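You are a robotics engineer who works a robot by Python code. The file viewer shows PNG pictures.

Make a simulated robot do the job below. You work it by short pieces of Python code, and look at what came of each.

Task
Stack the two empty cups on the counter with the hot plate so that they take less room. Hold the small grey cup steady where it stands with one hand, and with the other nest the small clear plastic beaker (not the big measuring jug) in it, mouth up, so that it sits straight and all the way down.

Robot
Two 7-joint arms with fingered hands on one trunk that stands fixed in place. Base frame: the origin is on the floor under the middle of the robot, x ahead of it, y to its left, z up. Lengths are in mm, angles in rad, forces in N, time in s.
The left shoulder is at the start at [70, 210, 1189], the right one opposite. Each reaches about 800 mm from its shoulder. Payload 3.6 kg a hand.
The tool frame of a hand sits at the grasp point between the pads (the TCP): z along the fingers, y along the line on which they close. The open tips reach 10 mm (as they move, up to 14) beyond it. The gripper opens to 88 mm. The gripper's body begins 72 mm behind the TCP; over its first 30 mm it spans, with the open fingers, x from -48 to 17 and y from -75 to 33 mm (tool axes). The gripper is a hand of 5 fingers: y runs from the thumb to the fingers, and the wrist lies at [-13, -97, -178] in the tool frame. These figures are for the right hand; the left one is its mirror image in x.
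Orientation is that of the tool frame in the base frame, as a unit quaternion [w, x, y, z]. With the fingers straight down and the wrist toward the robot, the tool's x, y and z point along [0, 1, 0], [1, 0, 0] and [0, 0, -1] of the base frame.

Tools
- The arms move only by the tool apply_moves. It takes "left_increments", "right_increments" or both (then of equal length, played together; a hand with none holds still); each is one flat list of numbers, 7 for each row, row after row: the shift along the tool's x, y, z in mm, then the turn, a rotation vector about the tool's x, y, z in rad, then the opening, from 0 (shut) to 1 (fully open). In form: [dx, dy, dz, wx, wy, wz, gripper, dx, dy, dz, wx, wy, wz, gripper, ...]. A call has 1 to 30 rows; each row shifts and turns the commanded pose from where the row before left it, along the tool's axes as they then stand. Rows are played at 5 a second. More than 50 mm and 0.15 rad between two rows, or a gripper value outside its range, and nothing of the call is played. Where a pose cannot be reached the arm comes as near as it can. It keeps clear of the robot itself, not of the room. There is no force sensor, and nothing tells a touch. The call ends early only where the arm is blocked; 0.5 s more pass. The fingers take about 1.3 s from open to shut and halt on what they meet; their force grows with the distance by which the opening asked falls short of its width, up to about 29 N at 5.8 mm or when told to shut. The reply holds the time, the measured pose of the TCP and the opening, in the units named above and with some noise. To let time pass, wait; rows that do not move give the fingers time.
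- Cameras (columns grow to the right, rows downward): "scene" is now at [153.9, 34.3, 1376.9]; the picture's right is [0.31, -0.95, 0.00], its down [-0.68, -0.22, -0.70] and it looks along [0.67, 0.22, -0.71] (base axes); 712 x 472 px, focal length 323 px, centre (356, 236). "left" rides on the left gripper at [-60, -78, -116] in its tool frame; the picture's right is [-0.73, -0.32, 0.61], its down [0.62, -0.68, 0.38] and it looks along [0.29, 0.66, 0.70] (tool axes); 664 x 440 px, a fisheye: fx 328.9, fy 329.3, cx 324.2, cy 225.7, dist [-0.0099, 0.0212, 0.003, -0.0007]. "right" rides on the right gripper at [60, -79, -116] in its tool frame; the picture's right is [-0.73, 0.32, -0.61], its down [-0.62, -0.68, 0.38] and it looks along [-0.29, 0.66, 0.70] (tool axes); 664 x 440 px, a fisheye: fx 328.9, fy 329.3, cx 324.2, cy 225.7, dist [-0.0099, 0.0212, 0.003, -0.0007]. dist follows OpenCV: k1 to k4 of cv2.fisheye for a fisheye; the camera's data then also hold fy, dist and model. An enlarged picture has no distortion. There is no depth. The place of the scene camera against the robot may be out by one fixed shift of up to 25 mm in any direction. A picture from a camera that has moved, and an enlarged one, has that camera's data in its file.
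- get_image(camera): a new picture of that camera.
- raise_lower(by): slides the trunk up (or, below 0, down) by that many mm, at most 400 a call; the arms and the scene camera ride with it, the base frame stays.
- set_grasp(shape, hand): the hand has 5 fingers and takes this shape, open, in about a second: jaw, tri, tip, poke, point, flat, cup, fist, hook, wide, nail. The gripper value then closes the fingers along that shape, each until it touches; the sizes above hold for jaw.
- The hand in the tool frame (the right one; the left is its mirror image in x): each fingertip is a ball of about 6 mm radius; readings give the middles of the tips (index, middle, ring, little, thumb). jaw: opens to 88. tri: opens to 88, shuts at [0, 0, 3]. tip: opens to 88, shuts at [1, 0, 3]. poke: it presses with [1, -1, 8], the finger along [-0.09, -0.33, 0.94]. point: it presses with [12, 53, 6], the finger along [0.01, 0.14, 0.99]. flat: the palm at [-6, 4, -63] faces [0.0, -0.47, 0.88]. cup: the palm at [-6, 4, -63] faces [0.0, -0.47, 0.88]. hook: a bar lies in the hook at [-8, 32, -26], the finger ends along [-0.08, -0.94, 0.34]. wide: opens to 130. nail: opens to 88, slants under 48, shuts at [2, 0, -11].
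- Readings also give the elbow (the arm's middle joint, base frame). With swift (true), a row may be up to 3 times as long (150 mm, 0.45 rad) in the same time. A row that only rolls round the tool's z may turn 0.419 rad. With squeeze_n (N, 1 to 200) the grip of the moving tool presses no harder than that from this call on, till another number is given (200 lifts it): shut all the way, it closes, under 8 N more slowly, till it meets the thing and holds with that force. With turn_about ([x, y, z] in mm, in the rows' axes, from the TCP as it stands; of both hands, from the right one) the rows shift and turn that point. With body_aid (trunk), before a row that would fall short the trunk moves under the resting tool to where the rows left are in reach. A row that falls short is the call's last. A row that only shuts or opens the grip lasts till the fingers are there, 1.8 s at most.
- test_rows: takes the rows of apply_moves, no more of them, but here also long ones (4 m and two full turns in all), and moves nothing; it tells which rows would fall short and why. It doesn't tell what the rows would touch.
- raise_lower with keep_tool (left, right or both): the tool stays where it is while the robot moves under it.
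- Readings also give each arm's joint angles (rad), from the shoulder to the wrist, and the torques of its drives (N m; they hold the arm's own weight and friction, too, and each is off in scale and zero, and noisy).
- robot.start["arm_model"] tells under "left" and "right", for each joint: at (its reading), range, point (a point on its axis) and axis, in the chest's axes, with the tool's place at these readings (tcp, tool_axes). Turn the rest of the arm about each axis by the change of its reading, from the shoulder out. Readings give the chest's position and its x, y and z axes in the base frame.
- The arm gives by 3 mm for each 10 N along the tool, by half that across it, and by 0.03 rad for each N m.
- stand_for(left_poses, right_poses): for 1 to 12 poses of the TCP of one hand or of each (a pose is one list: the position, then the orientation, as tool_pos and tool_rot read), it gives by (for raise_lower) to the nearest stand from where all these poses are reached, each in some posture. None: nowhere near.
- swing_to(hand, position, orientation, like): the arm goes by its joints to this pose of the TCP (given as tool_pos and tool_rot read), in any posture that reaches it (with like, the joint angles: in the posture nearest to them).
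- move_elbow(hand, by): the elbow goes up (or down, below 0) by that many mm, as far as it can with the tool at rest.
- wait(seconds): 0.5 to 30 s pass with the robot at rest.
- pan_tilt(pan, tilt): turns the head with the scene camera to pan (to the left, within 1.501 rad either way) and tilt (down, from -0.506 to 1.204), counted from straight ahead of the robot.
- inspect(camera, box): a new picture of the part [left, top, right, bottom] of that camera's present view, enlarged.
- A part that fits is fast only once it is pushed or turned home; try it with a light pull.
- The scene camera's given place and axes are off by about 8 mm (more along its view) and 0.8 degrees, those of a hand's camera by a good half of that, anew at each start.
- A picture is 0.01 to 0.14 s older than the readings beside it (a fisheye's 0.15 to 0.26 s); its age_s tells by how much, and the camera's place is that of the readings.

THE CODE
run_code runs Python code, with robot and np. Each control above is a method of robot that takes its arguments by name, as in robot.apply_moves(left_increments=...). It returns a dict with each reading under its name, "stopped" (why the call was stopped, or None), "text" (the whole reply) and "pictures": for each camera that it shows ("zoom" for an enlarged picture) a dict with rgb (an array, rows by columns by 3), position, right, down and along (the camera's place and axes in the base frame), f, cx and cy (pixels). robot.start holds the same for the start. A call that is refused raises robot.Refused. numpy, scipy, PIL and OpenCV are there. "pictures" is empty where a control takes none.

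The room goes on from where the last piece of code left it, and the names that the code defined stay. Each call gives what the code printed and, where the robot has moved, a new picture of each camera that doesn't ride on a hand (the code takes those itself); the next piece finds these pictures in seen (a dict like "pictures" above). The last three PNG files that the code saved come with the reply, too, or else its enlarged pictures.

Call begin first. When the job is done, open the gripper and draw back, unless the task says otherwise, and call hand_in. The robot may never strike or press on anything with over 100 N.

Request:
begin()

```text
The code runs in /workdir/runs/start0.
clock: 0.0
left_tool_pos: [450.0, 348.2, 1200.7]
left_tool_rot: [0.0, 0.707, 0.707, -0.001]
left_gripper_width: 87.8
left_shape: jaw
left_fingertips: [[-4.2, 48.9, 1.6], [8.7, 50.0, 2.7], [23.4, 50.1, 0.2], [35.9, 47.8, -15.7], [-0.5, -49.4, 0.8]]
left_joint angles: [0.033, 1.979, 0.358, 2.007, 1.765, -1.173, 0.592]
left_joint torques: [3.56, 5.69, 7.24, -2.56, -0.33, 0.34, -0.08]
left_elbow: [94.4, 491.2, 1322.3]
right_tool_pos: [554.7, -126.9, 1265.2]
right_tool_rot: [0.0, 0.707, 0.707, -0.001]
right_gripper_width: 87.8
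right_shape: jaw
right_fingertips: [[5.4, 48.9, 2.5], [-8.9, 49.3, 3.1], [-23.0, 50.4, 0.0], [-36.7, 47.4, -15.7], [-0.1, -49.5, 0.3]]
right_joint angles: [2.295, 0.592, -1.775, 1.557, 1.637, -1.412, 0.953]
right_joint torques: [11.28, -2.03, 5.73, -2.67, -0.38, 0.22, 0.01]
right_elbow: [274.6, -356.5, 1361.8]
trunk travel left (down, up): [-725.0, 215.0]
chest position: [1.8, 1.0, 1188.8]
chest axes: [[1.0, 0.0, -0.0023], [0.0, 1.0, -0.0008], [0.0023, 0.0008, 1.0]]
head pan, tilt: [0.318, 0.791]
at 0 s; pictures: scene
```

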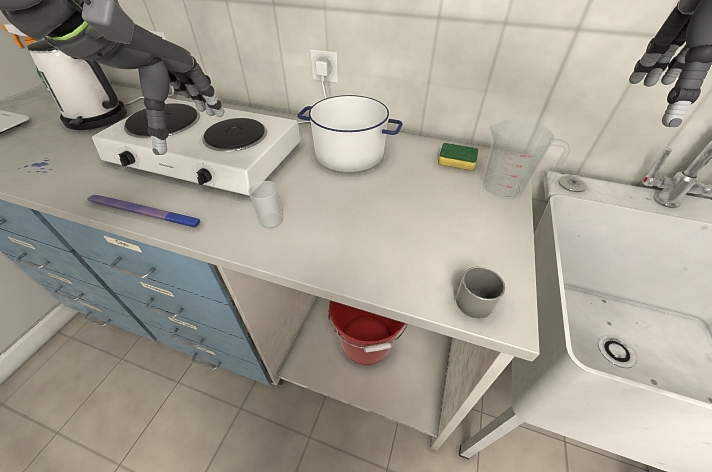

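```python
import json
from PIL import Image
print(robot.start.keys())
print(robot.start['arm_model'])
sc=robot.start['pictures']['scene']
print({k:v for k,v in sc.items() if k!='rgb'})
def save(p,name):
    Image.fromarray(p['rgb']).save(name)
z1=robot.inspect(camera='scene',box=[220,160,320,240]); 
print(z1['text'])
z1=z1['pictures']['zoom']
z2=robot.inspect(camera='scene',box=[430,250,530,330])['pictures']['zoom']
save(z1,'z1.png');save(z2,'z2.png')
print({k:v for k,v in z1.items() if k!='rgb'}, z1['rgb'].shape)
L=robot.get_image(camera='left')['pictures']['left']
R=robot.get_image(camera='right')['pictures']['right']
Image.fromarray(np.hstack([L['rgb'],R['rgb']])).save('lr.png')
print({k:v for k,v in L.items() if k!='rgb'})
```

```text
dict_keys(['stopped', 'text', 'clock', 'left_tool_pos', 'left_tool_rot', 'left_gripper_width', 'left_shape', 'left_fingertips', 'left_joint angles', 'left_joint torques', 'left_elbow', 'right_tool_pos', 'right_tool_rot', 'right_gripper_width', 'right_shape', 'right_fingertips', 'right_joint angles', 'right_joint torques', 'right_elbow', 'trunk travel left (down, up)', 'chest position', 'chest axes', 'head pan, tilt', 'pictures', 'arm_model'])
{'left': {'at': [0.03386, 1.97903, 0.35814, 2.0073, 1.76435, -1.17338, 0.59202], 'range': [[-1.15192, 2.96706], [-0.40143, 2.56563], [-2.56563, 2.56563], [0.03491, 2.51327], [-2.86234, 2.86234], [-1.41372, 1.41372], [-3.00197, 3.00197]], 'point': [[67.3, 141.4, 0.4], [67.3, 209.3, 0.5], [66.0, 293.8, 37.0], [89.8, 486.8, 132.7], [179.4, 461.3, 161.9], [346.5, 359.5, 192.4], [379.8, 359.5, 148.6]], 'axis': [[0.0, -1.0, -0.0008], [0.9993, 0.0, 0.0361], [0.0143, -0.9175, -0.3974], [0.3813, 0.3724, -0.8461], [-0.8437, 0.5142, -0.1539], [-0.444, -0.8298, -0.3381], [-0.6046, -0.001, 0.7965]], 'slides':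 [False, False, False, False, False, False, False], 'tcp': [444.0, 347.1, 14.9], 'tool_axes': [[-0.0005, 1.0, 0.0009], [1.0, 0.0005, 0.0035], [0.0035, 0.0009, -1.0]]}, 'right': {'at': [2.29493, 0.59149, -1.7743, 1.55648, 1.63782, -1.41162, 0.95312], 'range': [[-1.15192, 2.96706], [-0.40143, 2.56563], [-2.56563, 2.56563], [0.03491, 2.51327], [-2.86234, 2.86234], [-1.41372, 1.41372], [-3.00197, 3.00197]], 'point': [[67.3, -143.3, 0.2], [67.3, -211.2, 0.1], [124.4, -262.6, 50.8], [273.4, -358.8, 175.3], [342.6, -300.3, 211.8], [451.8, -141.0, 255.4], [485.1, -140.9, 211.6]], 'axis': [[0.0, -1.0, -0.0008], [0.6642, 0.0006, -0.7475], [0.6205, -0.558, 0.5509], [-0.5663, 0.1671, 0.8071], [0.5512, 0.8048, 0.2202], [0.6493, -0.5795, 0.4925], [0.6047, 0.0007, -0.7965]], 'slides': [False, False, False, False, False, False, False], 'tcp': [549.3, -128.2, 77.9], 'tool_axes': [[0.0, 1.0, 0.0008], [1.0, 0.0, 0.0036], [0.0036, 0.0008, -1.0]]}}
{'position': array([ 153.9,   34.3, 1376.9]), 'right': array([ 0.3131, -0.9497,  0.    ]), 'down': array([-0.6762, -0.2229, -0.7022]), 'along': array([ 0.6669,  0.2198, -0.712 ]), 'f': 322.7, 'cx': 356.0, 'cy': 236.0, 'age_s': 0.037}
5.90 times; it has an f, cx and cy of its own
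{'position': array([ 153.9,   34.3, 1376.9]), 'right': array([ 0.3131, -0.9497,  0.    ]), 'down': array([-0.6762, -0.2229, -0.7022]), 'along': array([ 0.6669,  0.2198, -0.712 ]), 'f': 1903.9, 'cx': 863.4, 'cy': 448.4, 'age_s': 0.037} (472, 712, 3)
{'position': array([ 372. ,  290.5, 1316.8]), 'right': array([-0.3234, -0.7278, -0.6048]), 'down': array([-0.6812,  0.6227, -0.385 ]), 'along': array([ 0.6568,  0.2875, -0.6971]), 'f': 328.9, 'cx': 324.2, 'cy': 225.7, 'fy': 329.3, 'dist': array([-0.0099,  0.0212,  0.003 , -0.0007]), 'model': 'fisheye', 'age_s': 0.177}
at 0 s; pictures: z1.png, z2.png, lr.png
```

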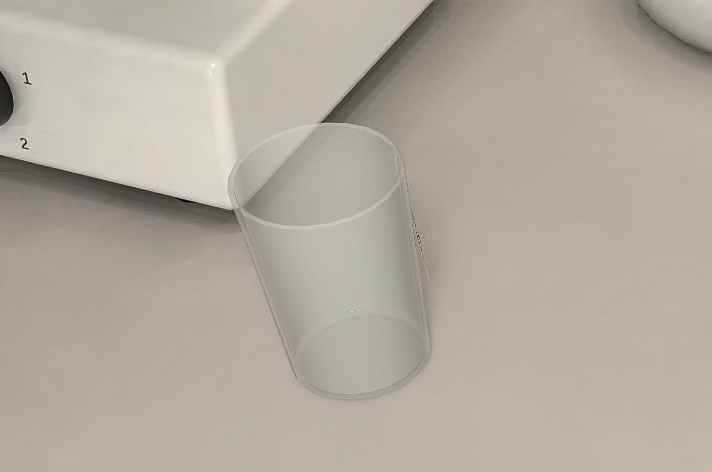

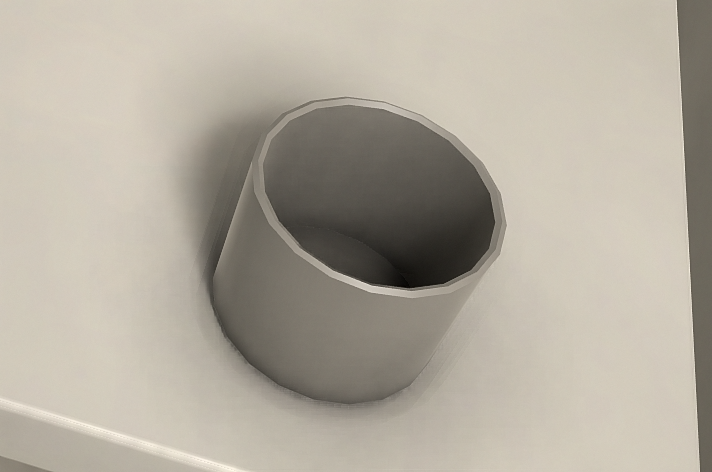

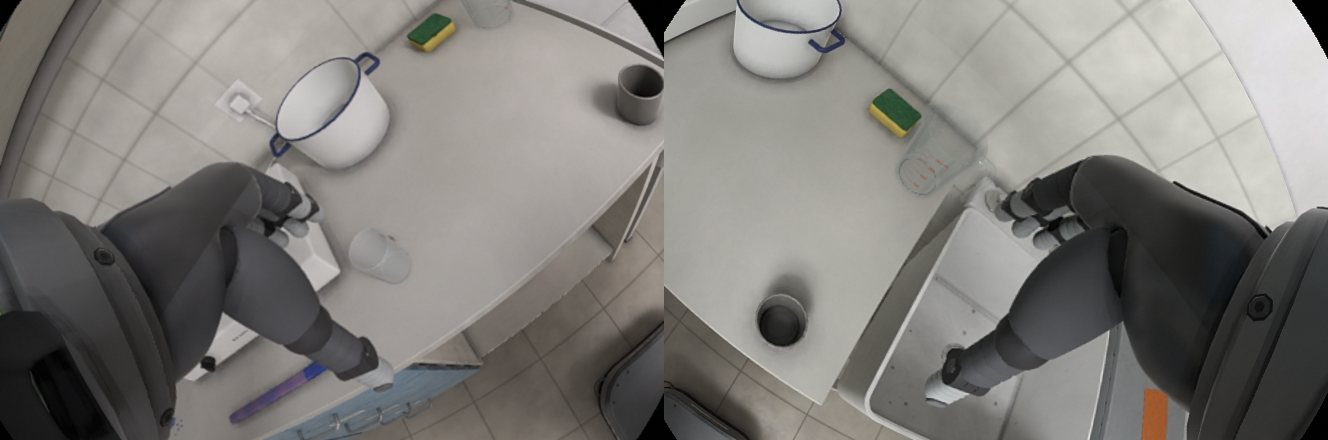

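```python
import cv2
from scipy.spatial.transform import Rotation as Rot
from scipy.optimize import least_squares
def ray(p,u,v):
    x=(u-p['cx'])/p['f']; y=(v-p['cy'])/p.get('fy',p['f'])
    if p.get('model')=='fisheye':
        td=np.hypot(x,y); k=p['dist']; t=td
        for i in range(20):
            t=td/(1+k[0]*t**2+k[1]*t**4+k[2]*t**6+k[3]*t**8)
        s=np.sin(t)/max(td,1e-9)
        d=np.array([x*s,y*s,np.cos(t)])
    else: d=np.array([x,y,1.])
    d=d[0]*np.array(p['right'])+d[1]*np.array(p['down'])+d[2]*np.array(p['along'])
    return np.array(p['position'],float),d/np.linalg.norm(d)
def proj(p,X):
    X=np.atleast_2d(X)-np.array(p['position'])
    x=X@np.array(p['right']);y=X@np.array(p['down']);z=X@np.array(p['along'])
    if p.get('model')=='fisheye':
        r=np.hypot(x,y);t=np.arctan2(r,z);k=p['dist']
        td=t*(1+k[0]*t**2+k[1]*t**4+k[2]*t**6+k[3]*t**8)
        return np.c_[p['cx']+p['f']*td*x/r,p['cy']+p['fy']*td*y/r]
    return np.c_[p['cx']+p['f']*x/z,p['cy']+p.get('fy',p['f'])*y/z]
def tri(rays):
    A=np.zeros((3,3));b=np.zeros(3)
    for o,d in rays:
        M=np.eye(3)-np.outer(d,d);A+=M;b+=M@o
    X=np.linalg.solve(A,b)
    return X,[round(float(np.linalg.norm(np.cross(X-o,d))),1) for o,d in rays]
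def onz(p,u,v,z):
    o,d=ray(p,u,v);return o+d*(z-o[2])/d[2]
zl1=robot.inspect(camera='left',box=[330,210,430,300])['pictures']['zoom']
zl2=robot.inspect(camera='left',box=[590,45,664,135])['pictures']['zoom']
zr2=robot.inspect(camera='right',box=[70,270,170,360])['pictures']['zoom']
save(zl1,'a.png');save(zl2,'b.png');save(zr2,'c.png')
print(tri([ray(z2,379,197),ray(R,117,320),ray(L,641,81)]))
print(tri([ray(z1,317,176),ray(L,368,248)]))
print(tri([ray(z1,363,354),ray(L,395,268)]))
```

```text
(array([539.84641488, -61.40293018, 936.91939511]), [12.4, 9.1, 8.9])
(array([624.83597326, 396.94353134, 953.07939414]), [3.4, 3.4])
(array([627.06991323, 399.76926892, 860.79156703]), [2.0, 2.0])
at 0 s; pictures: a.png, b.png, c.png
```

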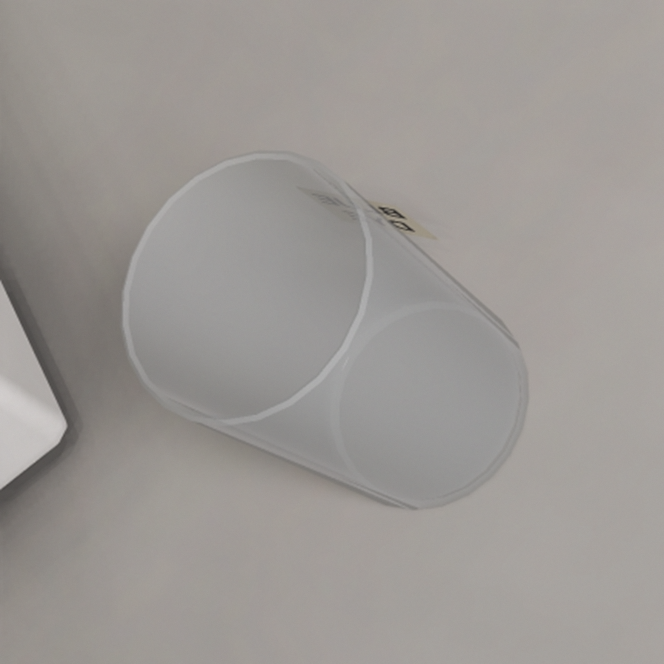

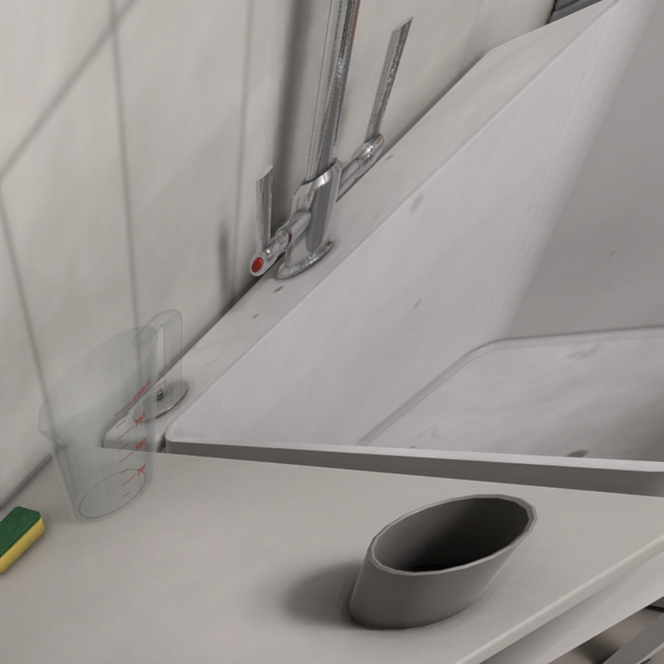

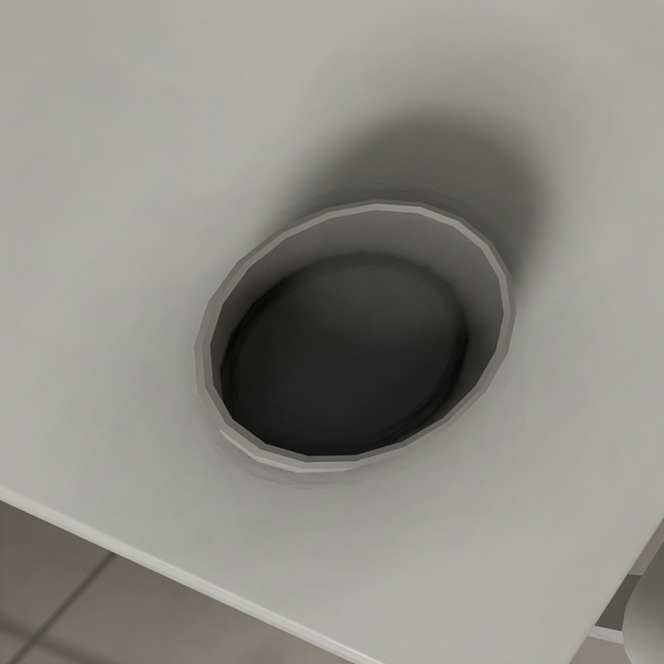

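```python
def circ(c,r,n=360):
    t=np.linspace(0,2*np.pi,n,endpoint=False)
    return np.c_[c[0]+r*np.cos(t),c[1]+r*np.sin(t),np.full(n,c[2])]
def fitz(p,pts,z):
    P=np.array([onz(p,u,v,z) for u,v in pts])
    f=least_squares(lambda q:np.hypot(P[:,0]-q[0],P[:,1]-q[1])-q[2],[*P.mean(0)[:2],30])
    return np.round(f.x,1),round(float(np.std(f.fun)),2)
b_rim_L=[(122,318),(128,275),(200,172),(260,151),(300,156),(368,230),(373,275),(355,335),(300,397),(230,424),(175,412),(135,365)]
b_bot_L=[(528,390),(520,345),(410,509),(460,497),(510,450),(450,302),(335,420)]
b_rim_S=[(228,190),(240,160),(275,135),(320,123),(365,126),(395,145),(406,170),(395,195),(355,220),(310,230),(265,226),(237,210)]
b_bot_S=[(297,375),(320,394),(355,400),(395,390),(422,370),(431,348),(385,311),(345,314)]
g_rim_S=[(252,165),(262,136),(285,111),(315,100),(348,97),(385,102),(423,116),(458,137),(486,164),(501,194),(507,224),(500,253),(480,279),(449,293),(412,298),(370,292),(328,277),(290,252),(266,222),(254,192)]
g_bot_S=[(210,290),(216,320),(240,355),(272,382),(310,399),(350,404),(385,399),(410,385)]
g_rim_R=[(195,350),(207,303),(236,261),(277,228),(325,206),(375,199),(422,203),(465,218),(496,245),(513,279),(516,318),(505,361),(477,404),(437,439),(386,463),(335,473),(287,470),(243,454),(213,426),(197,391)]
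g_rim_L=[(367,560),(375,540),(410,516),(450,500),(490,495),(525,500),(538,514),(530,535),(490,558),(440,572),(400,575),(375,570)]
g_bot_L=[(348,608),(355,622),(380,629),(420,626),(455,615)]
for z in (930,940,950,960):
    print(z,'b rim',fitz(zl1,b_rim_L,z),fitz(z1,b_rim_S,z))
for z in (850,860,870):
    print(z,'b bot',fitz(zl1,b_bot_L,z),fitz(z1,b_bot_S,z))
for z in (920,930,940,950):
    print(z,'g rim',fitz(zr2,g_rim_R,z),fitz(z2,g_rim_S,z),fitz(zl2,g_rim_L,z))
for z in (850,860,870):
    print(z,'g bot',fitz(z2,g_bot_S,z),fitz(zl2,g_bot_L,z))
```

```text
930 b rim (array([642.8, 402.3,  33.4]), 0.28) (array([646.9, 417.5,  33.7]), 0.4)
940 b rim (array([635.8, 399.4,  32.6]), 0.27) (array([635.9, 409. ,  33. ]), 0.39)
950 b rim (array([628.8, 396.5,  31.7]), 0.26) (array([624.8, 400.4,  32.2]), 0.39)
960 b rim (array([621.8, 393.6,  30.8]), 0.25) (array([613.8, 391.8,  31.4]), 0.38)
850 b bot (array([634.5, 398. ,  27.1]), 0.51) (array([634.9, 408.1,  27.2]), 0.21)
860 b bot (array([628.9, 395.7,  26.6]), 0.5) (array([625.8, 401. ,  26.7]), 0.21)
870 b bot (array([623.3, 393.4,  26. ]), 0.49) (array([616.7, 393.9,  26.2]), 0.21)
920 g rim (array([542.3, -53.5,  37.8]), 0.29) (array([542.9, -71.3,  36.5]), 0.3) (array([556.3, -83.6,  36.3]), 1.24)
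930 g rim (array([540.9, -53.8,  36.9]), 0.28) (array([534.4, -69. ,  35.7]), 0.3) (array([551.6, -74.1,  35.4]), 1.21)
940 g rim (array([539.5, -54.1,  36.1]), 0.28) (array([525.9, -66.7,  34.9]), 0.29) (array([547. , -64.7,  34.5]), 1.18)
950 g rim (array([538.1, -54.4,  35.3]), 0.27) (array([517.4, -64.4,  34.1]), 0.28) (array([542.3, -55.3,  33.6]), 1.15)
850 g bot (array([549.5, -72.3,  35. ]), 0.13) (array([561. , -89.4,  34.9]), 0.49)
860 g bot (array([542. , -70.3,  34.3]), 0.13) (array([556.9, -81.3,  34.2]), 0.48)
870 g bot (array([534.5, -68.3,  33.7]), 0.13) (array([552.9, -73.2,  33.4]), 0.47)
at 0 s; pictures: none, as the robot has not moved
```

```python
for n,uv in dict(cornerFR=(538,353),front1=(220,258),front2=(400,313),backR=(530,165),plateFR=(248,195),plateBR=(299,142),sinkFL=(570,358),sinkBL=(550,197),pen=(198,223)).items():
    print(n,np.round(onz(sc,*uv,860)))
def q2R(q): return Rot.from_quat([q[1],q[2],q[3],q[0]]).as_matrix()
def R2q(R):
    q=Rot.from_matrix(R).as_quat(); return [float(q[3]),float(q[0]),float(q[1]),float(q[2])]
def Rdown(h):  # fingers down, y at heading h (deg)
    h=np.radians(h); y=np.array([np.cos(h),np.sin(h),0]); z=np.array([0,0,-1.]); return np.c_[np.cross(y,z),y,z]
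def Rside(h,p): # right hand, index up; z at heading h, pitched down p
    h=np.radians(h);p=np.radians(p)
    z=np.array([np.cos(h)*np.cos(p),np.sin(h)*np.cos(p),-np.sin(p)]); y=np.array([np.sin(h),-np.cos(h),0]); return np.c_[np.cross(y,z),y,z]
def P(pos,R): return [float(v) for v in pos]+R2q(R)
for hl in (0,-20,-45):
  for hr,pr in ((65,20),(85,20)):
    r=robot.stand_for(left_poses=[P([628,397,940],Rdown(hl+20)),P([628,397,1060],Rdown(hl+20)),P([540,-60,1060],Rdown(hl)),P([540,-60,940],Rdown(hl))],right_poses=[P([540,-60,903],Rside(hr,pr)),P([520,-140,950],Rside(hr,pr))])
    print(hl,hr,pr,r['text'])
```

```text
cornerFR [ 474. -178.  860.]
front1 [486. 446. 860.]
front2 [476.  56. 860.]
backR [1067. -191.  860.]
plateFR [692. 504. 860.]
plateBR [978. 495. 860.]
sinkFL [ 481. -227.  860.]
sinkBL [ 926. -233.  860.]
pen [563. 559. 860.]
0 65 20 by: 0.0
0 85 20 by: 0.0
-20 65 20 by: 0.0
-20 85 20 by: 0.0
-45 65 20 by: 0.0
-45 85 20 by: 0.0
at 0 s; pictures: scene
```

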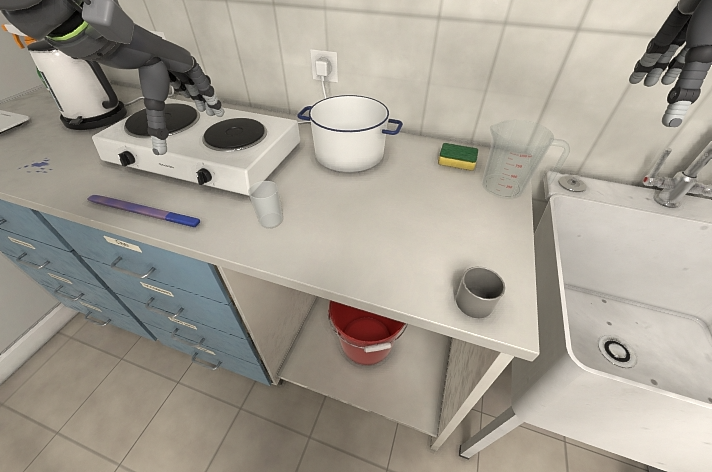

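```python
state=dict(robot.start)
cmd={'left':(np.array(state['left_tool_pos'],float),q2R(state['left_tool_rot'])),'right':(np.array(state['right_tool_pos'],float),q2R(state['right_tool_rot']))}
grip={'left':1.0,'right':1.0}
def upd(r):
    for k,v in r.items():
        if k not in('pictures',): state[k]=v
    return r
def meas(h): return np.array(state[h+'_tool_pos'],float),q2R(state[h+'_tool_rot'])
def rows_to(h,pos,R,g=None,step=25,astep=0.1,start=None):
    p0,R0=start if start is not None else cmd[h]
    pos=np.array(pos,float); g=grip[h] if g is None else g
    rv=Rot.from_matrix(R0.T@R).as_rotvec()
    n=int(max(1,np.ceil(np.linalg.norm(pos-p0)/step),np.ceil(np.linalg.norm(rv)/astep)))
    rows=[];Rc=R0.copy()
    for i in range(n):
        d=Rc.T@((pos-p0)/n)
        rows+= [*map(float,d),*map(float,rv/n),float(g)]
        Rc=Rc@Rot.from_rotvec(rv/n).as_matrix()
    return rows
def show(h):
    p,R=meas(h);pc,Rc=cmd[h]
    print(h,'pos',p,'err',np.round(p-pc,1),'rot err',np.round(Rot.from_matrix(R@Rc.T).as_rotvec(),3),'w',state[h+'_gripper_width'],'elbow',state[h+'_elbow'],'q',state[h+'_joint angles'])
def go(h,pos,R=None,g=None,step=25,astep=0.1,test=True,**kw):
    R=cmd[h][1] if R is None else R
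    rows=rows_to(h,pos,R,g,step,astep)
    assert len(rows)<=210
    r=upd(robot.apply_moves(**{h+'_increments':rows},**kw))
    cmd[h]=(np.array(pos,float),R)
    if g is not None: grip[h]=g
    if r['stopped']: print('STOPPED',r['stopped']); print(r['text'])
    show(h)
    p,Rm=meas(h)
    if r['stopped'] or np.linalg.norm(p-cmd[h][0])>8:
        print(r['text']); raise RuntimeError('move fell short')
    return r
def test(h,pos,R):
    r=robot.test_rows(**{h+'_increments':rows_to(h,pos,R)}); print(r['text']); return r
def img(c): return robot.get_image(camera=c)['pictures'][c]
def zoom_at(c,X,half=50,p=None):
    p=p or img(c); u,v=proj(p,X)[0]; H,W=p['rgb'].shape[:2]
    u=min(max(u,half),W-half); v=min(max(v,half),H-half)
    return robot.inspect(camera=c,box=[int(u-half),int(v-half),int(u+half),int(v+half)])['pictures']['zoom']
test('left',[590,380,1100],Rdown(10))
test('right',[500,-190,1080],Rside(80,45))
```

```text
every row is in reach
left fingertips at the last pose, as now bent (base frame): [[637.0, 384.0, 1099.0], [636.0, 398.0, 1098.0], [633.0, 412.0, 1102.0], [629.0, 424.0, 1118.0], [539.0, 371.0, 1100.0]]
every row is in reach
right fingertips at the last pose, as now bent (base frame): [[548.0, -194.0, 1082.0], [548.0, -203.0, 1071.0], [546.0, -215.0, 1063.0], [540.0, -235.0, 1065.0], [450.0, -181.0, 1079.0]]
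at 0 s; pictures: scene
```

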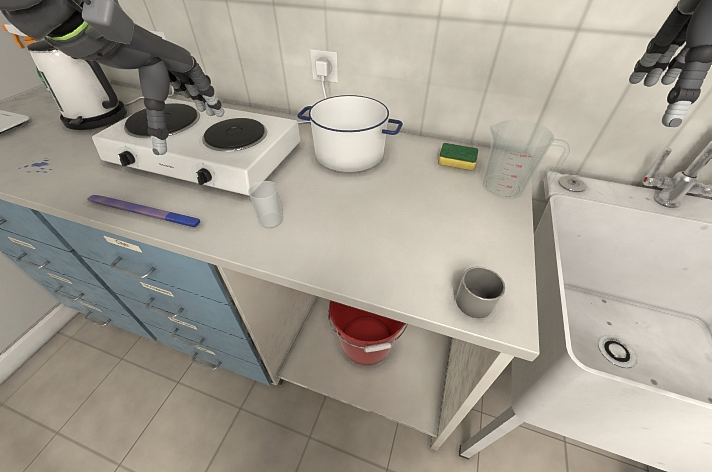

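```python
B=np.array([628,397,905.])
go('left',[520,300,1080],Rdown(0))
robot.wait(seconds=0.5)
La=img('left'); za=zoom_at('left',B,70,La); save(za,'a.png')
go('left',[628,397,1050],Rdown(0))
robot.wait(seconds=0.5)
Lb=img('left'); zb=zoom_at('left',B,80,Lb); save(zb,'b.png'); save(Lb,'c.png')
```

```text
left pos [ 519.5  299.4 1080.8] err [-0.5 -0.6  0.8] rot err [-0.003  0.003  0.   ] w 87.8 elbow [175.1, 452.3, 1349.3] q [-0.459, 2.192, 0.398, 2.005, 1.499, -0.754, 0.925]
left pos [ 625.8  396.4 1052.4] err [-2.2 -0.6  2.4] rot err [-0.003  0.003  0.   ] w 87.8 elbow [244.7, 439.1, 1302.7] q [-0.887, 2.244, 0.597, 1.37, 1.88, -0.663, 0.307]
at 5 s; pictures: scene, a.png, b.png, c.png
```

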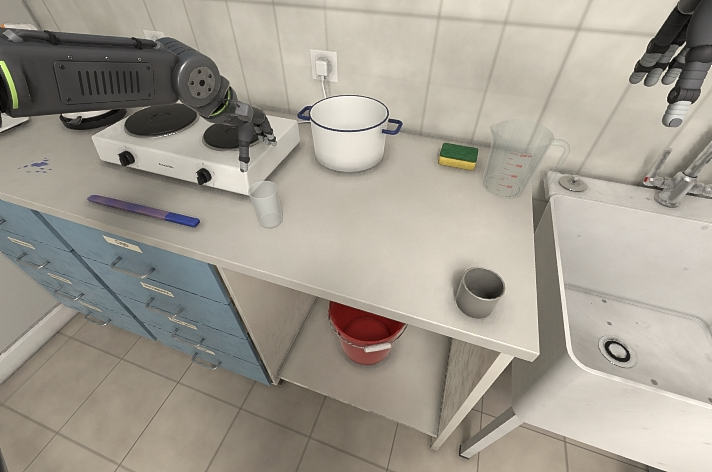

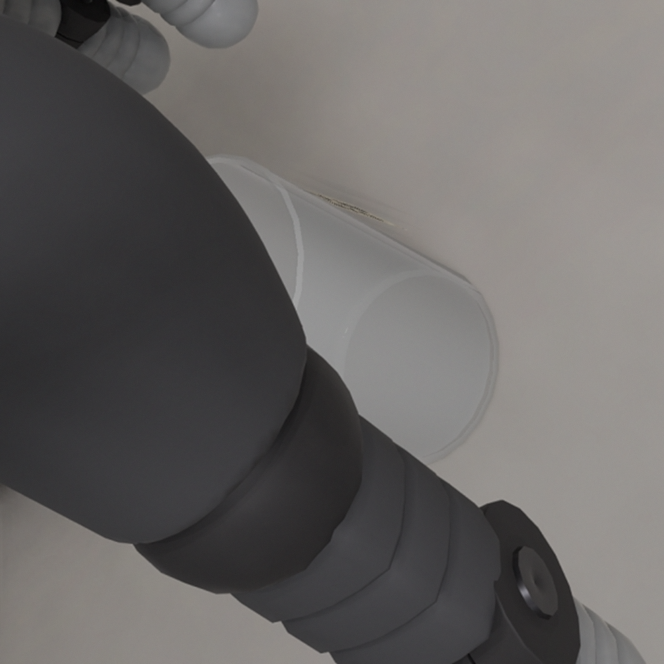

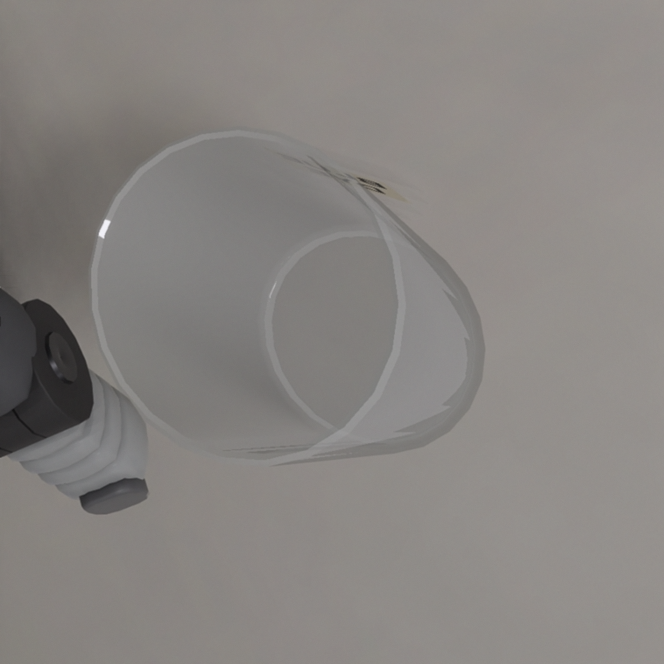

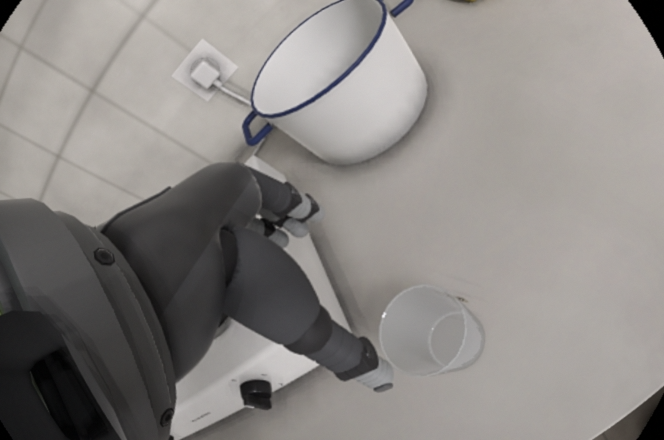

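```python
b_rim_b=[(91,270),(100,222),(126,180),(160,151),(200,134),(240,130),(280,137),(398,262),(406,305),(400,352),(381,396),(350,430),(260,463),(215,458),(170,440),(100,350),(92,310)]
b_bot_b=[(485,345),(482,380),(468,410),(447,433),(420,447),(480,315)]
b_rim_a=[(215,155),(245,159),(275,180),(295,210),(304,250),(303,290)]
b_bot_a=[(498,345),(492,395),(470,437),(440,461),(490,310)]
def fitmulti(views,x0):
    def res(q):
        out=[]
        for p,pts in views:
            Pp=np.array([onz(p,u,v,q[2]) for u,v in pts])
            out+=list(np.hypot(Pp[:,0]-q[0],Pp[:,1]-q[1])-q[3])
        return out
    f=least_squares(res,x0); return np.round(f.x,1),round(float(np.std(f.fun)),2)
print(fitmulti([(zb,b_rim_b),(zl1,b_rim_L),(za,b_rim_a)],[628,397,950,31]))
print(fitmulti([(zb,b_rim_b),(za,b_rim_a)],[628,397,950,31]))
print(fitmulti([(zb,b_bot_b),(zl1,b_bot_L[:5]),(za,b_bot_a)],[628,397,860,27]))
for z in (940,945,950,955,960): print(z,fitz(zb,b_rim_b,z),fitz(zl1,b_rim_L,z),fitz(za,b_rim_a,z))
for z in (850,860,870): print(z,fitz(zb,b_bot_b,z),fitz(zl1,b_bot_L[:5],z),fitz(za,b_bot_a,z))
print(state['text'])
```

```text
(array([610.5, 389. , 975. ,  29.5]), 0.59)
(array([610.9, 389.7, 972.8,  29.7]), 0.28)
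(array([610.8, 388.6, 891.4,  25.3]), 0.71)
940 (array([621.3, 398.5,  34.7]), 0.32) (array([635.8, 399.4,  32.6]), 0.27) (array([634.9, 414.2,  36.4]), 0.1)
945 (array([619.7, 397.1,  34. ]), 0.31) (array([632.3, 398. ,  32.1]), 0.27) (array([631.1, 410.9,  35.7]), 0.1)
950 (array([618.2, 395.8,  33.2]), 0.3) (array([628.8, 396.5,  31.7]), 0.26) (array([627.3, 407.5,  35. ]), 0.1)
955 (array([616.6, 394.4,  32.4]), 0.29) (array([625.3, 395.1,  31.3]), 0.26) (array([623.6, 404.1,  34.3]), 0.1)
960 (array([615. , 393.1,  31.7]), 0.29) (array([621.8, 393.6,  30.8]), 0.25) (array([619.8, 400.7,  33.6]), 0.09)
850 (array([620.8, 396.8,  30.1]), 0.05) (array([637. , 399.2,  29.2]), 0.02) (array([633.4, 409.3,  29.8]), 0.1)
860 (array([618.6, 394.9,  29.1]), 0.05) (array([631.4, 396.9,  28.6]), 0.02) (array([627.9, 404.5,  28.9]), 0.1)
870 (array([616.3, 393. ,  28.2]), 0.05) (array([625.7, 394.5,  28. ]), 0.02) (array([622.4, 399.6,  28.1]), 0.1)
clock: 4.8
left_tool_pos: [625.8, 396.4, 1052.4]
left_tool_rot: [0.0, 0.707, 0.707, -0.002]
left_gripper_width: 87.8
left_shape: jaw
left_fingertips: [[-4.2, 48.9, 1.6], [8.7, 50.0, 2.7], [23.4, 50.1, 0.2], [35.9, 47.8, -15.7], [-0.5, -49.4, 0.8]]
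left_joint angles: [-0.887, 2.244, 0.597, 1.37, 1.88, -0.663, 0.307]
left_joint torques: [9.49, 3.4, 6.87, -2.43, -0.23, 0.44, -0.04]
left_elbow: [244.7, 439.1, 1302.7]
right_tool_pos: [554.6, -126.6, 1265.1]
right_tool_rot: [0.0, 0.707, 0.707, -0.002]
right_gripper_width: 87.8
right_shape: jaw
right_fingertips: [[5.4, 48.9, 2.5], [-8.9, 49.3, 3.1], [-23.0, 50.4, 0.0], [-36.7, 47.4, -15.7], [-0.1, -49.5, 0.3]]
right_joint angles: [2.297, 0.592, -1.773, 1.56, 1.639, -1.414, 0.955]
right_joint torques: [11.25, -1.61, 5.69, -2.38, -0.36, 0.28, -0.01]
right_elbow: [278.4, -358.2, 1361.8]
left joints allow a turn about the tool's z of: [0.873, -1.396]
trunk travel left (down, up): [-725.0, 215.0]
chest position: [4.1, 0.7, 1190.2]
chest axes: [[1.0, 0.0, -0.003], [0.0, 1.0, -0.0008], [0.003, 0.0008, 1.0]]
head pan, tilt: [0.318, 0.791]
at 5 s; pictures: none, as the robot has not moved
```

```python
B=np.array([611,389,940.])
views=[]
def snap(c,X,half,name):
    robot.wait(seconds=0.5)
    r=upd(robot.get_image(camera=c)); p=r['pictures'][c]
    z=zoom_at(c,X,half,p); save(z,name); return p,z
go('left',[611,389,1060],Rdown(-55))
Lc,zc=snap('left',B,80,'a.png')
go('left',[600,400,1060],Rdown(35))
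Ld,zd=snap('left',B,80,'b.png')
go('left',[600,440,1040],Rdown(0))
Le,ze=snap('left',B,90,'c.png')
```

```text
left pos [ 608.8  389.1 1061.3] err [-2.2  0.1  1.3] rot err [ 0.001  0.003 -0.002] w 87.8 elbow [267.0, 434.9, 1258.7] q [-1.168, 2.253, 0.942, 0.937, 2.539, -1.169, -1.159]
left pos [ 596.1  400.5 1062.4] err [-3.9  0.5  2.4] rot err [ 0.     0.    -0.003] w 87.8 elbow [245.3, 395.0, 1365.8] q [-0.675, 2.463, 0.267, 1.573, 1.609, -0.749, 1.306]
left pos [ 598.   440.8 1040. ] err [-2.   0.8  0. ] rot err [-0.004 -0.001 -0.003] w 87.8 elbow [216.4, 466.4, 1286.9] q [-0.826, 2.115, 0.541, 1.414, 1.871, -0.653, 0.208]
at 16 s; pictures: scene, a.png, b.png, c.png
```

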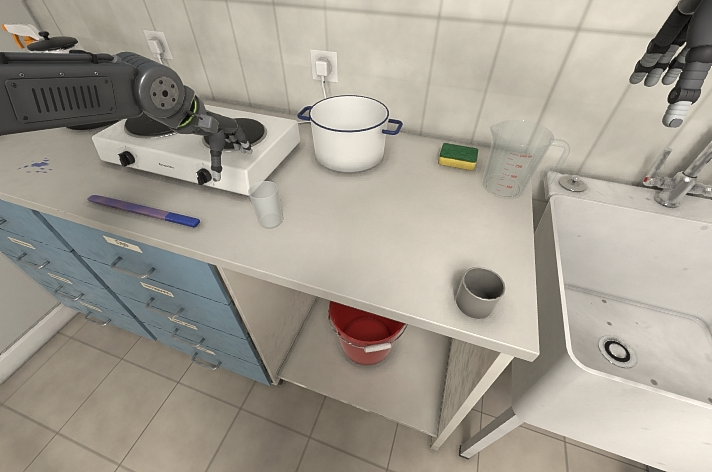

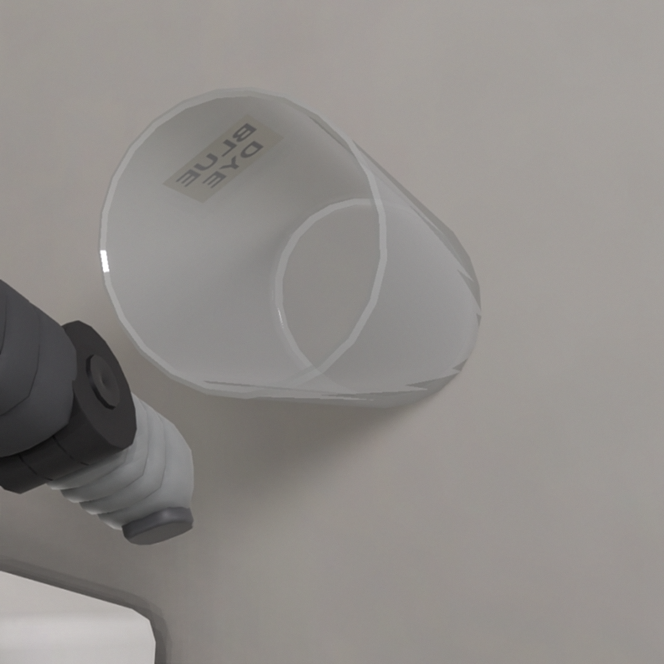

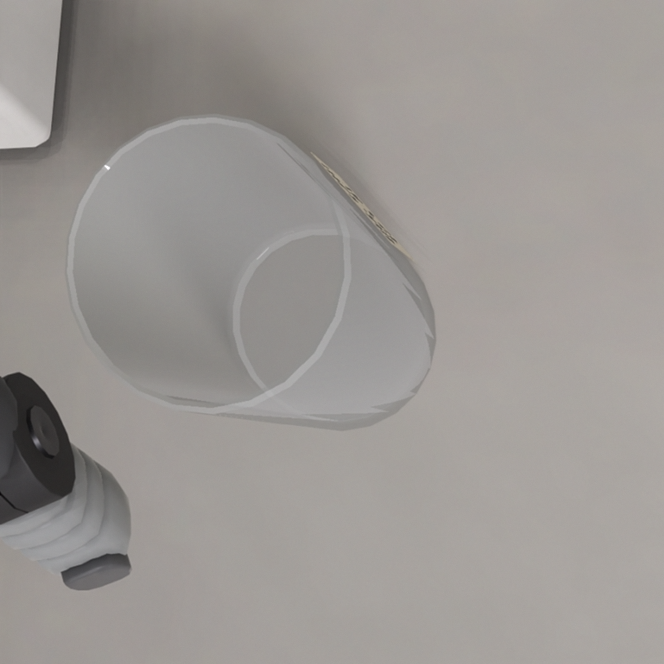

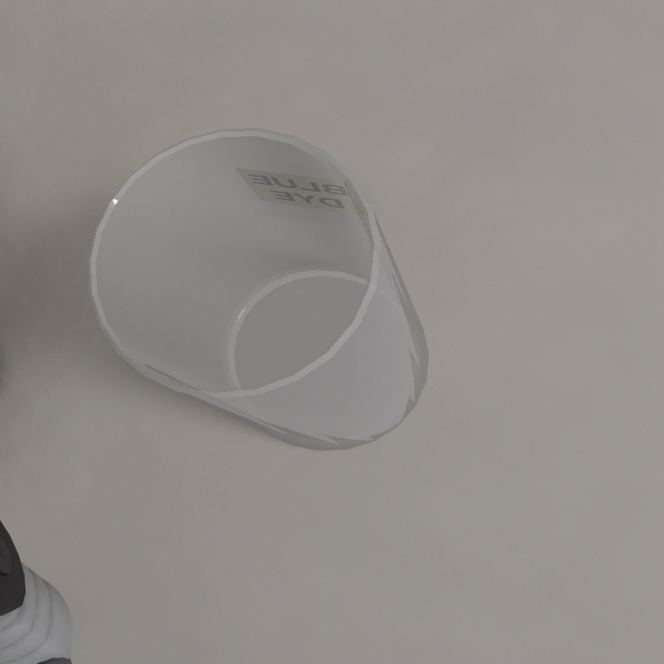

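```python
b_rim_c=[(99,250),(103,200),(121,157),(150,122),(190,98),(232,88),(275,94),(317,113),(377,185),(387,227),(387,272),(376,314),(353,350),(325,372),(235,398),(195,390),(155,366),(122,328),(103,285)]
b_bot_c=[(481,313),(475,345),(461,372),(438,392),(408,403),(477,280)]
b_rim_d=[(66,270),(70,228),(83,190),(107,160),(140,133),(180,118),(220,114),(258,124),(349,232),(352,270),(344,311),(325,352),(295,384),(255,405),(210,414),(170,407),(130,385),(72,312)]
b_bot_d=[(437,335),(432,365),(419,392),(398,413),(371,426),(343,430)]
b_rim_e=[(89,270),(96,232),(113,198),(140,168),(175,145),(215,131),(255,128),(295,136),(380,250),(378,290),(361,326),(333,357),(297,381),(255,394),(215,396),(170,387),(104,330),(92,300)]
b_bot_e=[(429,358),(425,386),(410,412),(386,433),(356,446),(323,450),(293,444)]
def corr(p,c):
    # c: shift (3) and rotation (3) in camera axes
    A=np.c_[p['right'],p['down'],p['along']]
    A2=A@Rot.from_rotvec(c[3:6]).as_matrix()
    q=dict(p); q['position']=np.array(p['position'])+A@c[:3]; q['right'],q['down'],q['along']=A2[:,0],A2[:,1],A2[:,2]
    return q
def onzs(p,pts,z):
    return np.array([onz(p,u,v,z) for u,v in pts])
def cres(p,pts,c,r):
    Pp=onzs(p,pts,c[2]); return np.hypot(Pp[:,0]-c[0],Pp[:,1]-c[1])-r
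for p in (zl1,za,zb,zc,zd,ze): print(np.round(p['along'],3),p['f'],p['cx'],p['cy'],p['position'])
BV=[(zl1,b_rim_L,b_bot_L[:5]),(za,b_rim_a,b_bot_a),(zb,b_rim_b,b_bot_b),(zc,b_rim_c,b_bot_c),(zd,b_rim_d,b_bot_d),(ze,b_rim_e,b_bot_e)]
def res(q):
    out=[]
    for p,rim,bot in BV:
        pp=corr(p,q[6:12])
        out+=list(cres(pp,rim,[q[0],q[1],q[2]],q[3])/0.6)+list(cres(pp,bot,[q[0],q[1],q[4]],q[5])/0.8)
    return out+list(q[6:9]/3)+list(q[9:12]/0.006)
f=least_squares(res,[611,389,974,29.5,890,25]+[0]*6,x_scale=[1]*9+[0.003]*3)
print(np.round(f.x,3),np.std(f.fun)); cL=f.x[6:12]
print(np.round(np.sqrt(np.diag(np.linalg.inv(f.jac.T@f.jac))),3))
for p,rim,bot in BV: print(fitz(corr(p,cL),rim,f.x[2]),fitz(p,rim,f.x[2]))
```

```text
[ 0.657  0.288 -0.697] 2064.2 -37.0 137.3 [ 372.   290.5 1316.8]
[ 0.656  0.289 -0.698] 1437.4 322.9 -6.0 [ 441.7  240.5 1197. ]
[ 0.656  0.29  -0.698] 1030.0 -90.8 -63.4 [ 549.1  337.4 1167.7]
[ 0.612 -0.372 -0.698] 1072.3 -55.3 -56.7 [ 516.1  419.7 1176.6]
[ 0.373  0.613 -0.696] 1042.2 -111.0 5.7 [ 568.9  307.2 1177.3]
[ 0.659  0.284 -0.696] 895.8 -134.6 186.5 [ 521.   381.1 1157.7]
[ 6.05134e+02  3.90543e+02  9.74954e+02  2.97480e+01  8.91639e+02
  2.55250e+01  1.23300e+00  2.97600e+00 -3.99900e+00 -3.00000e-03
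  0.00000e+00  1.30000e-02] 0.6972893816096591
[1.890e-01 1.610e-01 3.029e+00 8.800e-02 3.175e+00 3.520e-01 1.835e+00
 1.195e+00 2.101e+00 1.000e-03 1.000e-03 2.000e-03]
(array([605.2, 390.6,  29.5]), 0.21) (array([611.3, 389.3,  29.5]), 0.24)
(array([604.2, 391.6,  31.3]), 0.09) (array([608.6, 390.6,  31.5]), 0.09)
(array([604.7, 390.5,  29.5]), 0.27) (array([610.2, 389.1,  29.4]), 0.27)
(array([605.3, 390.8,  29.8]), 0.3) (array([607.4, 385.5,  29.7]), 0.32)
(array([605. , 391.1,  29.7]), 0.23) (array([610.3, 393.3,  29.6]), 0.23)
(array([605.4, 390. ,  29.8]), 0.15) (array([611.3, 389.1,  29.8]), 0.14)
at 16 s; pictures: none, as the robot has not moved
```

```python
G=np.array([535,-55,930.])
go('right',[520,-140,1100],Rside(85,50))
Ra,ya=snap('right',G,70,'a.png')
test('right',[530,-130,1020],Rside(85,25))
go('right',[530,-130,1020],Rside(85,25))
Rb,yb=snap('right',G,90,'b.png'); save(Rb,'c.png')
```

```text
right pos [ 519.3 -140.2 1099.8] err [-0.7 -0.2 -0.2] rot err [-0.002 -0.002  0.002] w 87.8 elbow [217.8, -478.9, 1239.9] q [1.974, 1.131, -1.911, 2.117, 1.297, -0.667, 1.501]
every row is in reach
right fingertips at the last pose, as now bent (base frame): [[578.0, -130.0, 1024.0], [579.0, -135.0, 1010.0], [578.0, -144.0, 999.0], [575.0, -164.0, 994.0], [480.0, -125.0, 1019.0]]
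right pos [ 530.4 -130.  1021. ] err [0.4 0.  1. ] rot err [ 0.001 -0.     0.003] w 87.8 elbow [210.5, -483.3, 1158.5] q [1.389, 1.18, -1.707, 2.012, 0.808, -0.119, 1.881]
at 22 s; pictures: scene, a.png, b.png, c.png
```

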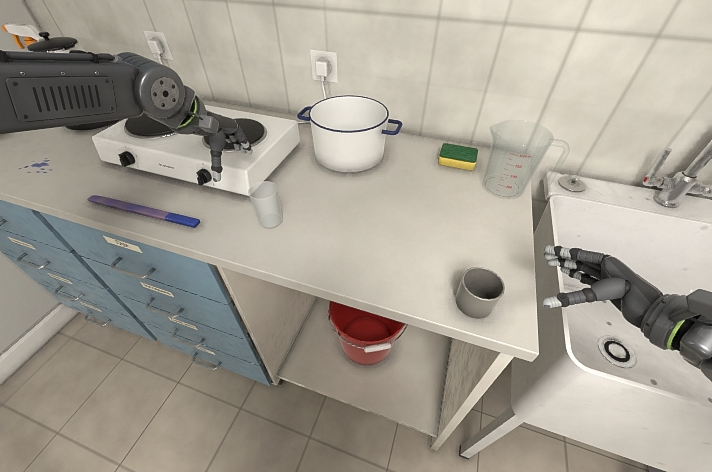

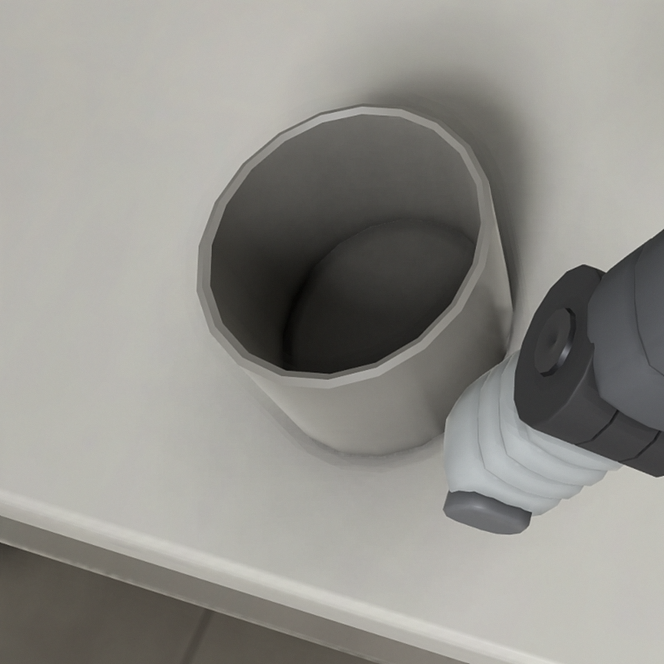

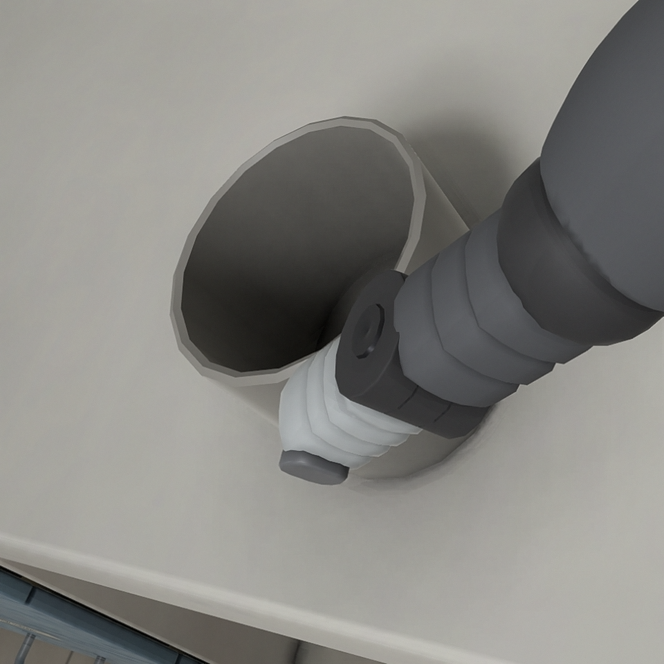

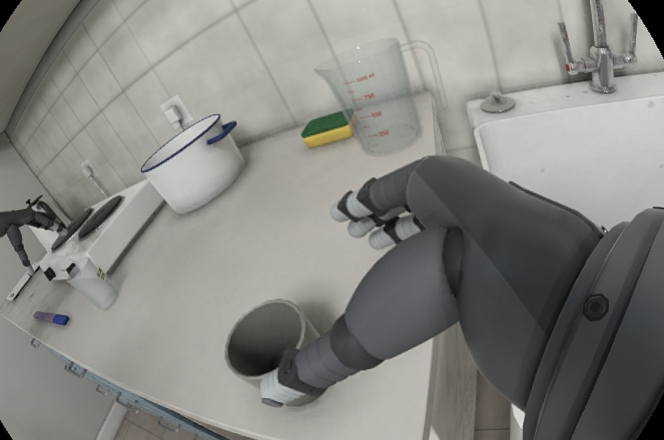

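```python
go('right',[540,-80,1040],Rside(40,40))
Rc,yc=snap('right',G,90,'a.png')
go('right',[590,-120,1000],Rside(100,20))
Rd,yd=snap('right',G,90,'b.png')
go('right',[540,-210,1000],Rside(85,20))
test('left',[535,-50,1070],Rdown(-45))
go('left',[600,420,1080],Rdown(0))
go('left',[535,-40,1070],Rdown(-45))
Lf,zf=snap('left',G,80,'c.png')
```

```text
right pos [ 539.4  -81.5 1041.3] err [-0.6 -1.5  1.3] rot err [ 0.002 -0.002  0.005] w 87.8 elbow [326.2, -369.2, 1248.2] q [1.85, 0.637, -2.028, 2.227, 0.524, -1.421, 3.011]
right pos [ 588.5 -120.5  998.8] err [-1.5 -0.5 -1.2] rot err [0.003 0.002 0.001] w 87.8 elbow [281.7, -430.2, 1168.0] q [1.538, 0.887, -1.97, 1.482, 0.257, 0.469, 2.524]
right pos [ 539.3 -209.8  999.3] err [-0.7  0.2 -0.7] rot err [-0.002  0.004  0.   ] w 87.8 elbow [184.3, -495.7, 1167.4] q [1.457, 1.271, -1.878, 1.819, 0.318, 0.241, 2.391]
left hand would fall short: row 17, 18, 19, 20 (row 17: joint 1, 2 at its end (1 is at the shoulder); short by 18.0 mm and 0.035 rad; another posture of the arm reaches the last pose; with body_aid the robot looks for a place from which the rows are in reach)
left fingertips at the last pose, as now bent (base frame): [[564.0, -88.0, 1069.0], [575.0, -79.0, 1068.0], [585.0, -69.0, 1071.0], [592.0, -58.0, 1087.0], [498.0, -14.0, 1070.0]]
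left pos [ 597.8  419.3 1080.7] err [-2.2 -0.7  0.7] rot err [-0.004 -0.001 -0.001] w 87.8 elbow [209.3, 457.5, 1311.1] q [-0.723, 2.166, 0.513, 1.442, 1.901, -0.717, 0.25]
left pos [ 543.7   39.3 1072.2] err [ 8.7 79.3  2.2] rot err [0.    0.    0.128] w 87.8 elbow [322.0, 355.1, 1294.5] q [-1.15, 2.559, 1.227, 1.796, 1.513, -0.843, 0.641]
clock: 35.5
left_tool_pos: [543.7, 39.3, 1072.2]
left_tool_rot: [0.0, 0.897, 0.441, 0.0]
left_gripper_width: 87.8
left_shape: jaw
left_fingertips: [[-4.2, 48.9, 1.6], [8.7, 50.0, 2.7], [23.4, 50.1, 0.2], [35.9, 47.8, -15.7], [-0.5, -49.4, 0.8]]
left_joint angles: [-1.15, 2.559, 1.227, 1.796, 1.513, -0.843, 0.641]
left_joint torques: [9.39, -0.36, 8.02, -2.02, -0.25, 0.39, -0.12]
left_elbow: [322.0, 355.1, 1294.5]
left hand out of reach, approached as far as the arm can: row 16 (row 16: joint 1, 2 at its end (1 is at the shoulder); short by 5.0 mm and 0.0 rad)
right_tool_pos: [539.0, -211.7, 1001.0]
right_tool_rot: [-0.388, 0.604, 0.553, 0.422]
right_gripper_width: 87.8
right_shape: jaw
right_fingertips: [[5.4, 48.9, 2.5], [-8.9, 49.3, 3.1], [-23.0, 50.4, 0.0], [-36.7, 47.4, -15.7], [-0.1, -49.5, 0.3]]
right_joint angles: [1.447, 1.269, -1.871, 1.813, 0.323, 0.246, 2.382]
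right_joint torques: [8.53, 1.0, 6.72, 0.46, 0.11, 0.39, -0.05]
right_elbow: [183.7, -494.2, 1166.6]
left joints allow a turn about the tool's z of: [0.349, 0.0]
trunk travel left (down, up): [-725.0, 215.0]
chest position: [3.7, -0.3, 1190.6]
chest axes: [[1.0, 0.0, -0.0027], [0.0, 1.0, 0.0009], [0.0027, -0.0009, 1.0]]
head pan, tilt: [0.318, 0.791]
Traceback (most recent call last):
  File "code11", line 9, in <module>
    go('left',[535,-40,1070],Rdown(-45))
    ~~^^^^^^^^^^^^^^^^^^^^^^^^^^^^^^^^^^
  File "code5", line 35, in go
    print(r['text']); raise RuntimeError('move fell short')
                      ^^^^^^^^^^^^^^^^^^^^^^^^^^^^^^^^^^^^^
RuntimeError: move fell short
at 35 s; pictures: scene, a.png, b.png
```

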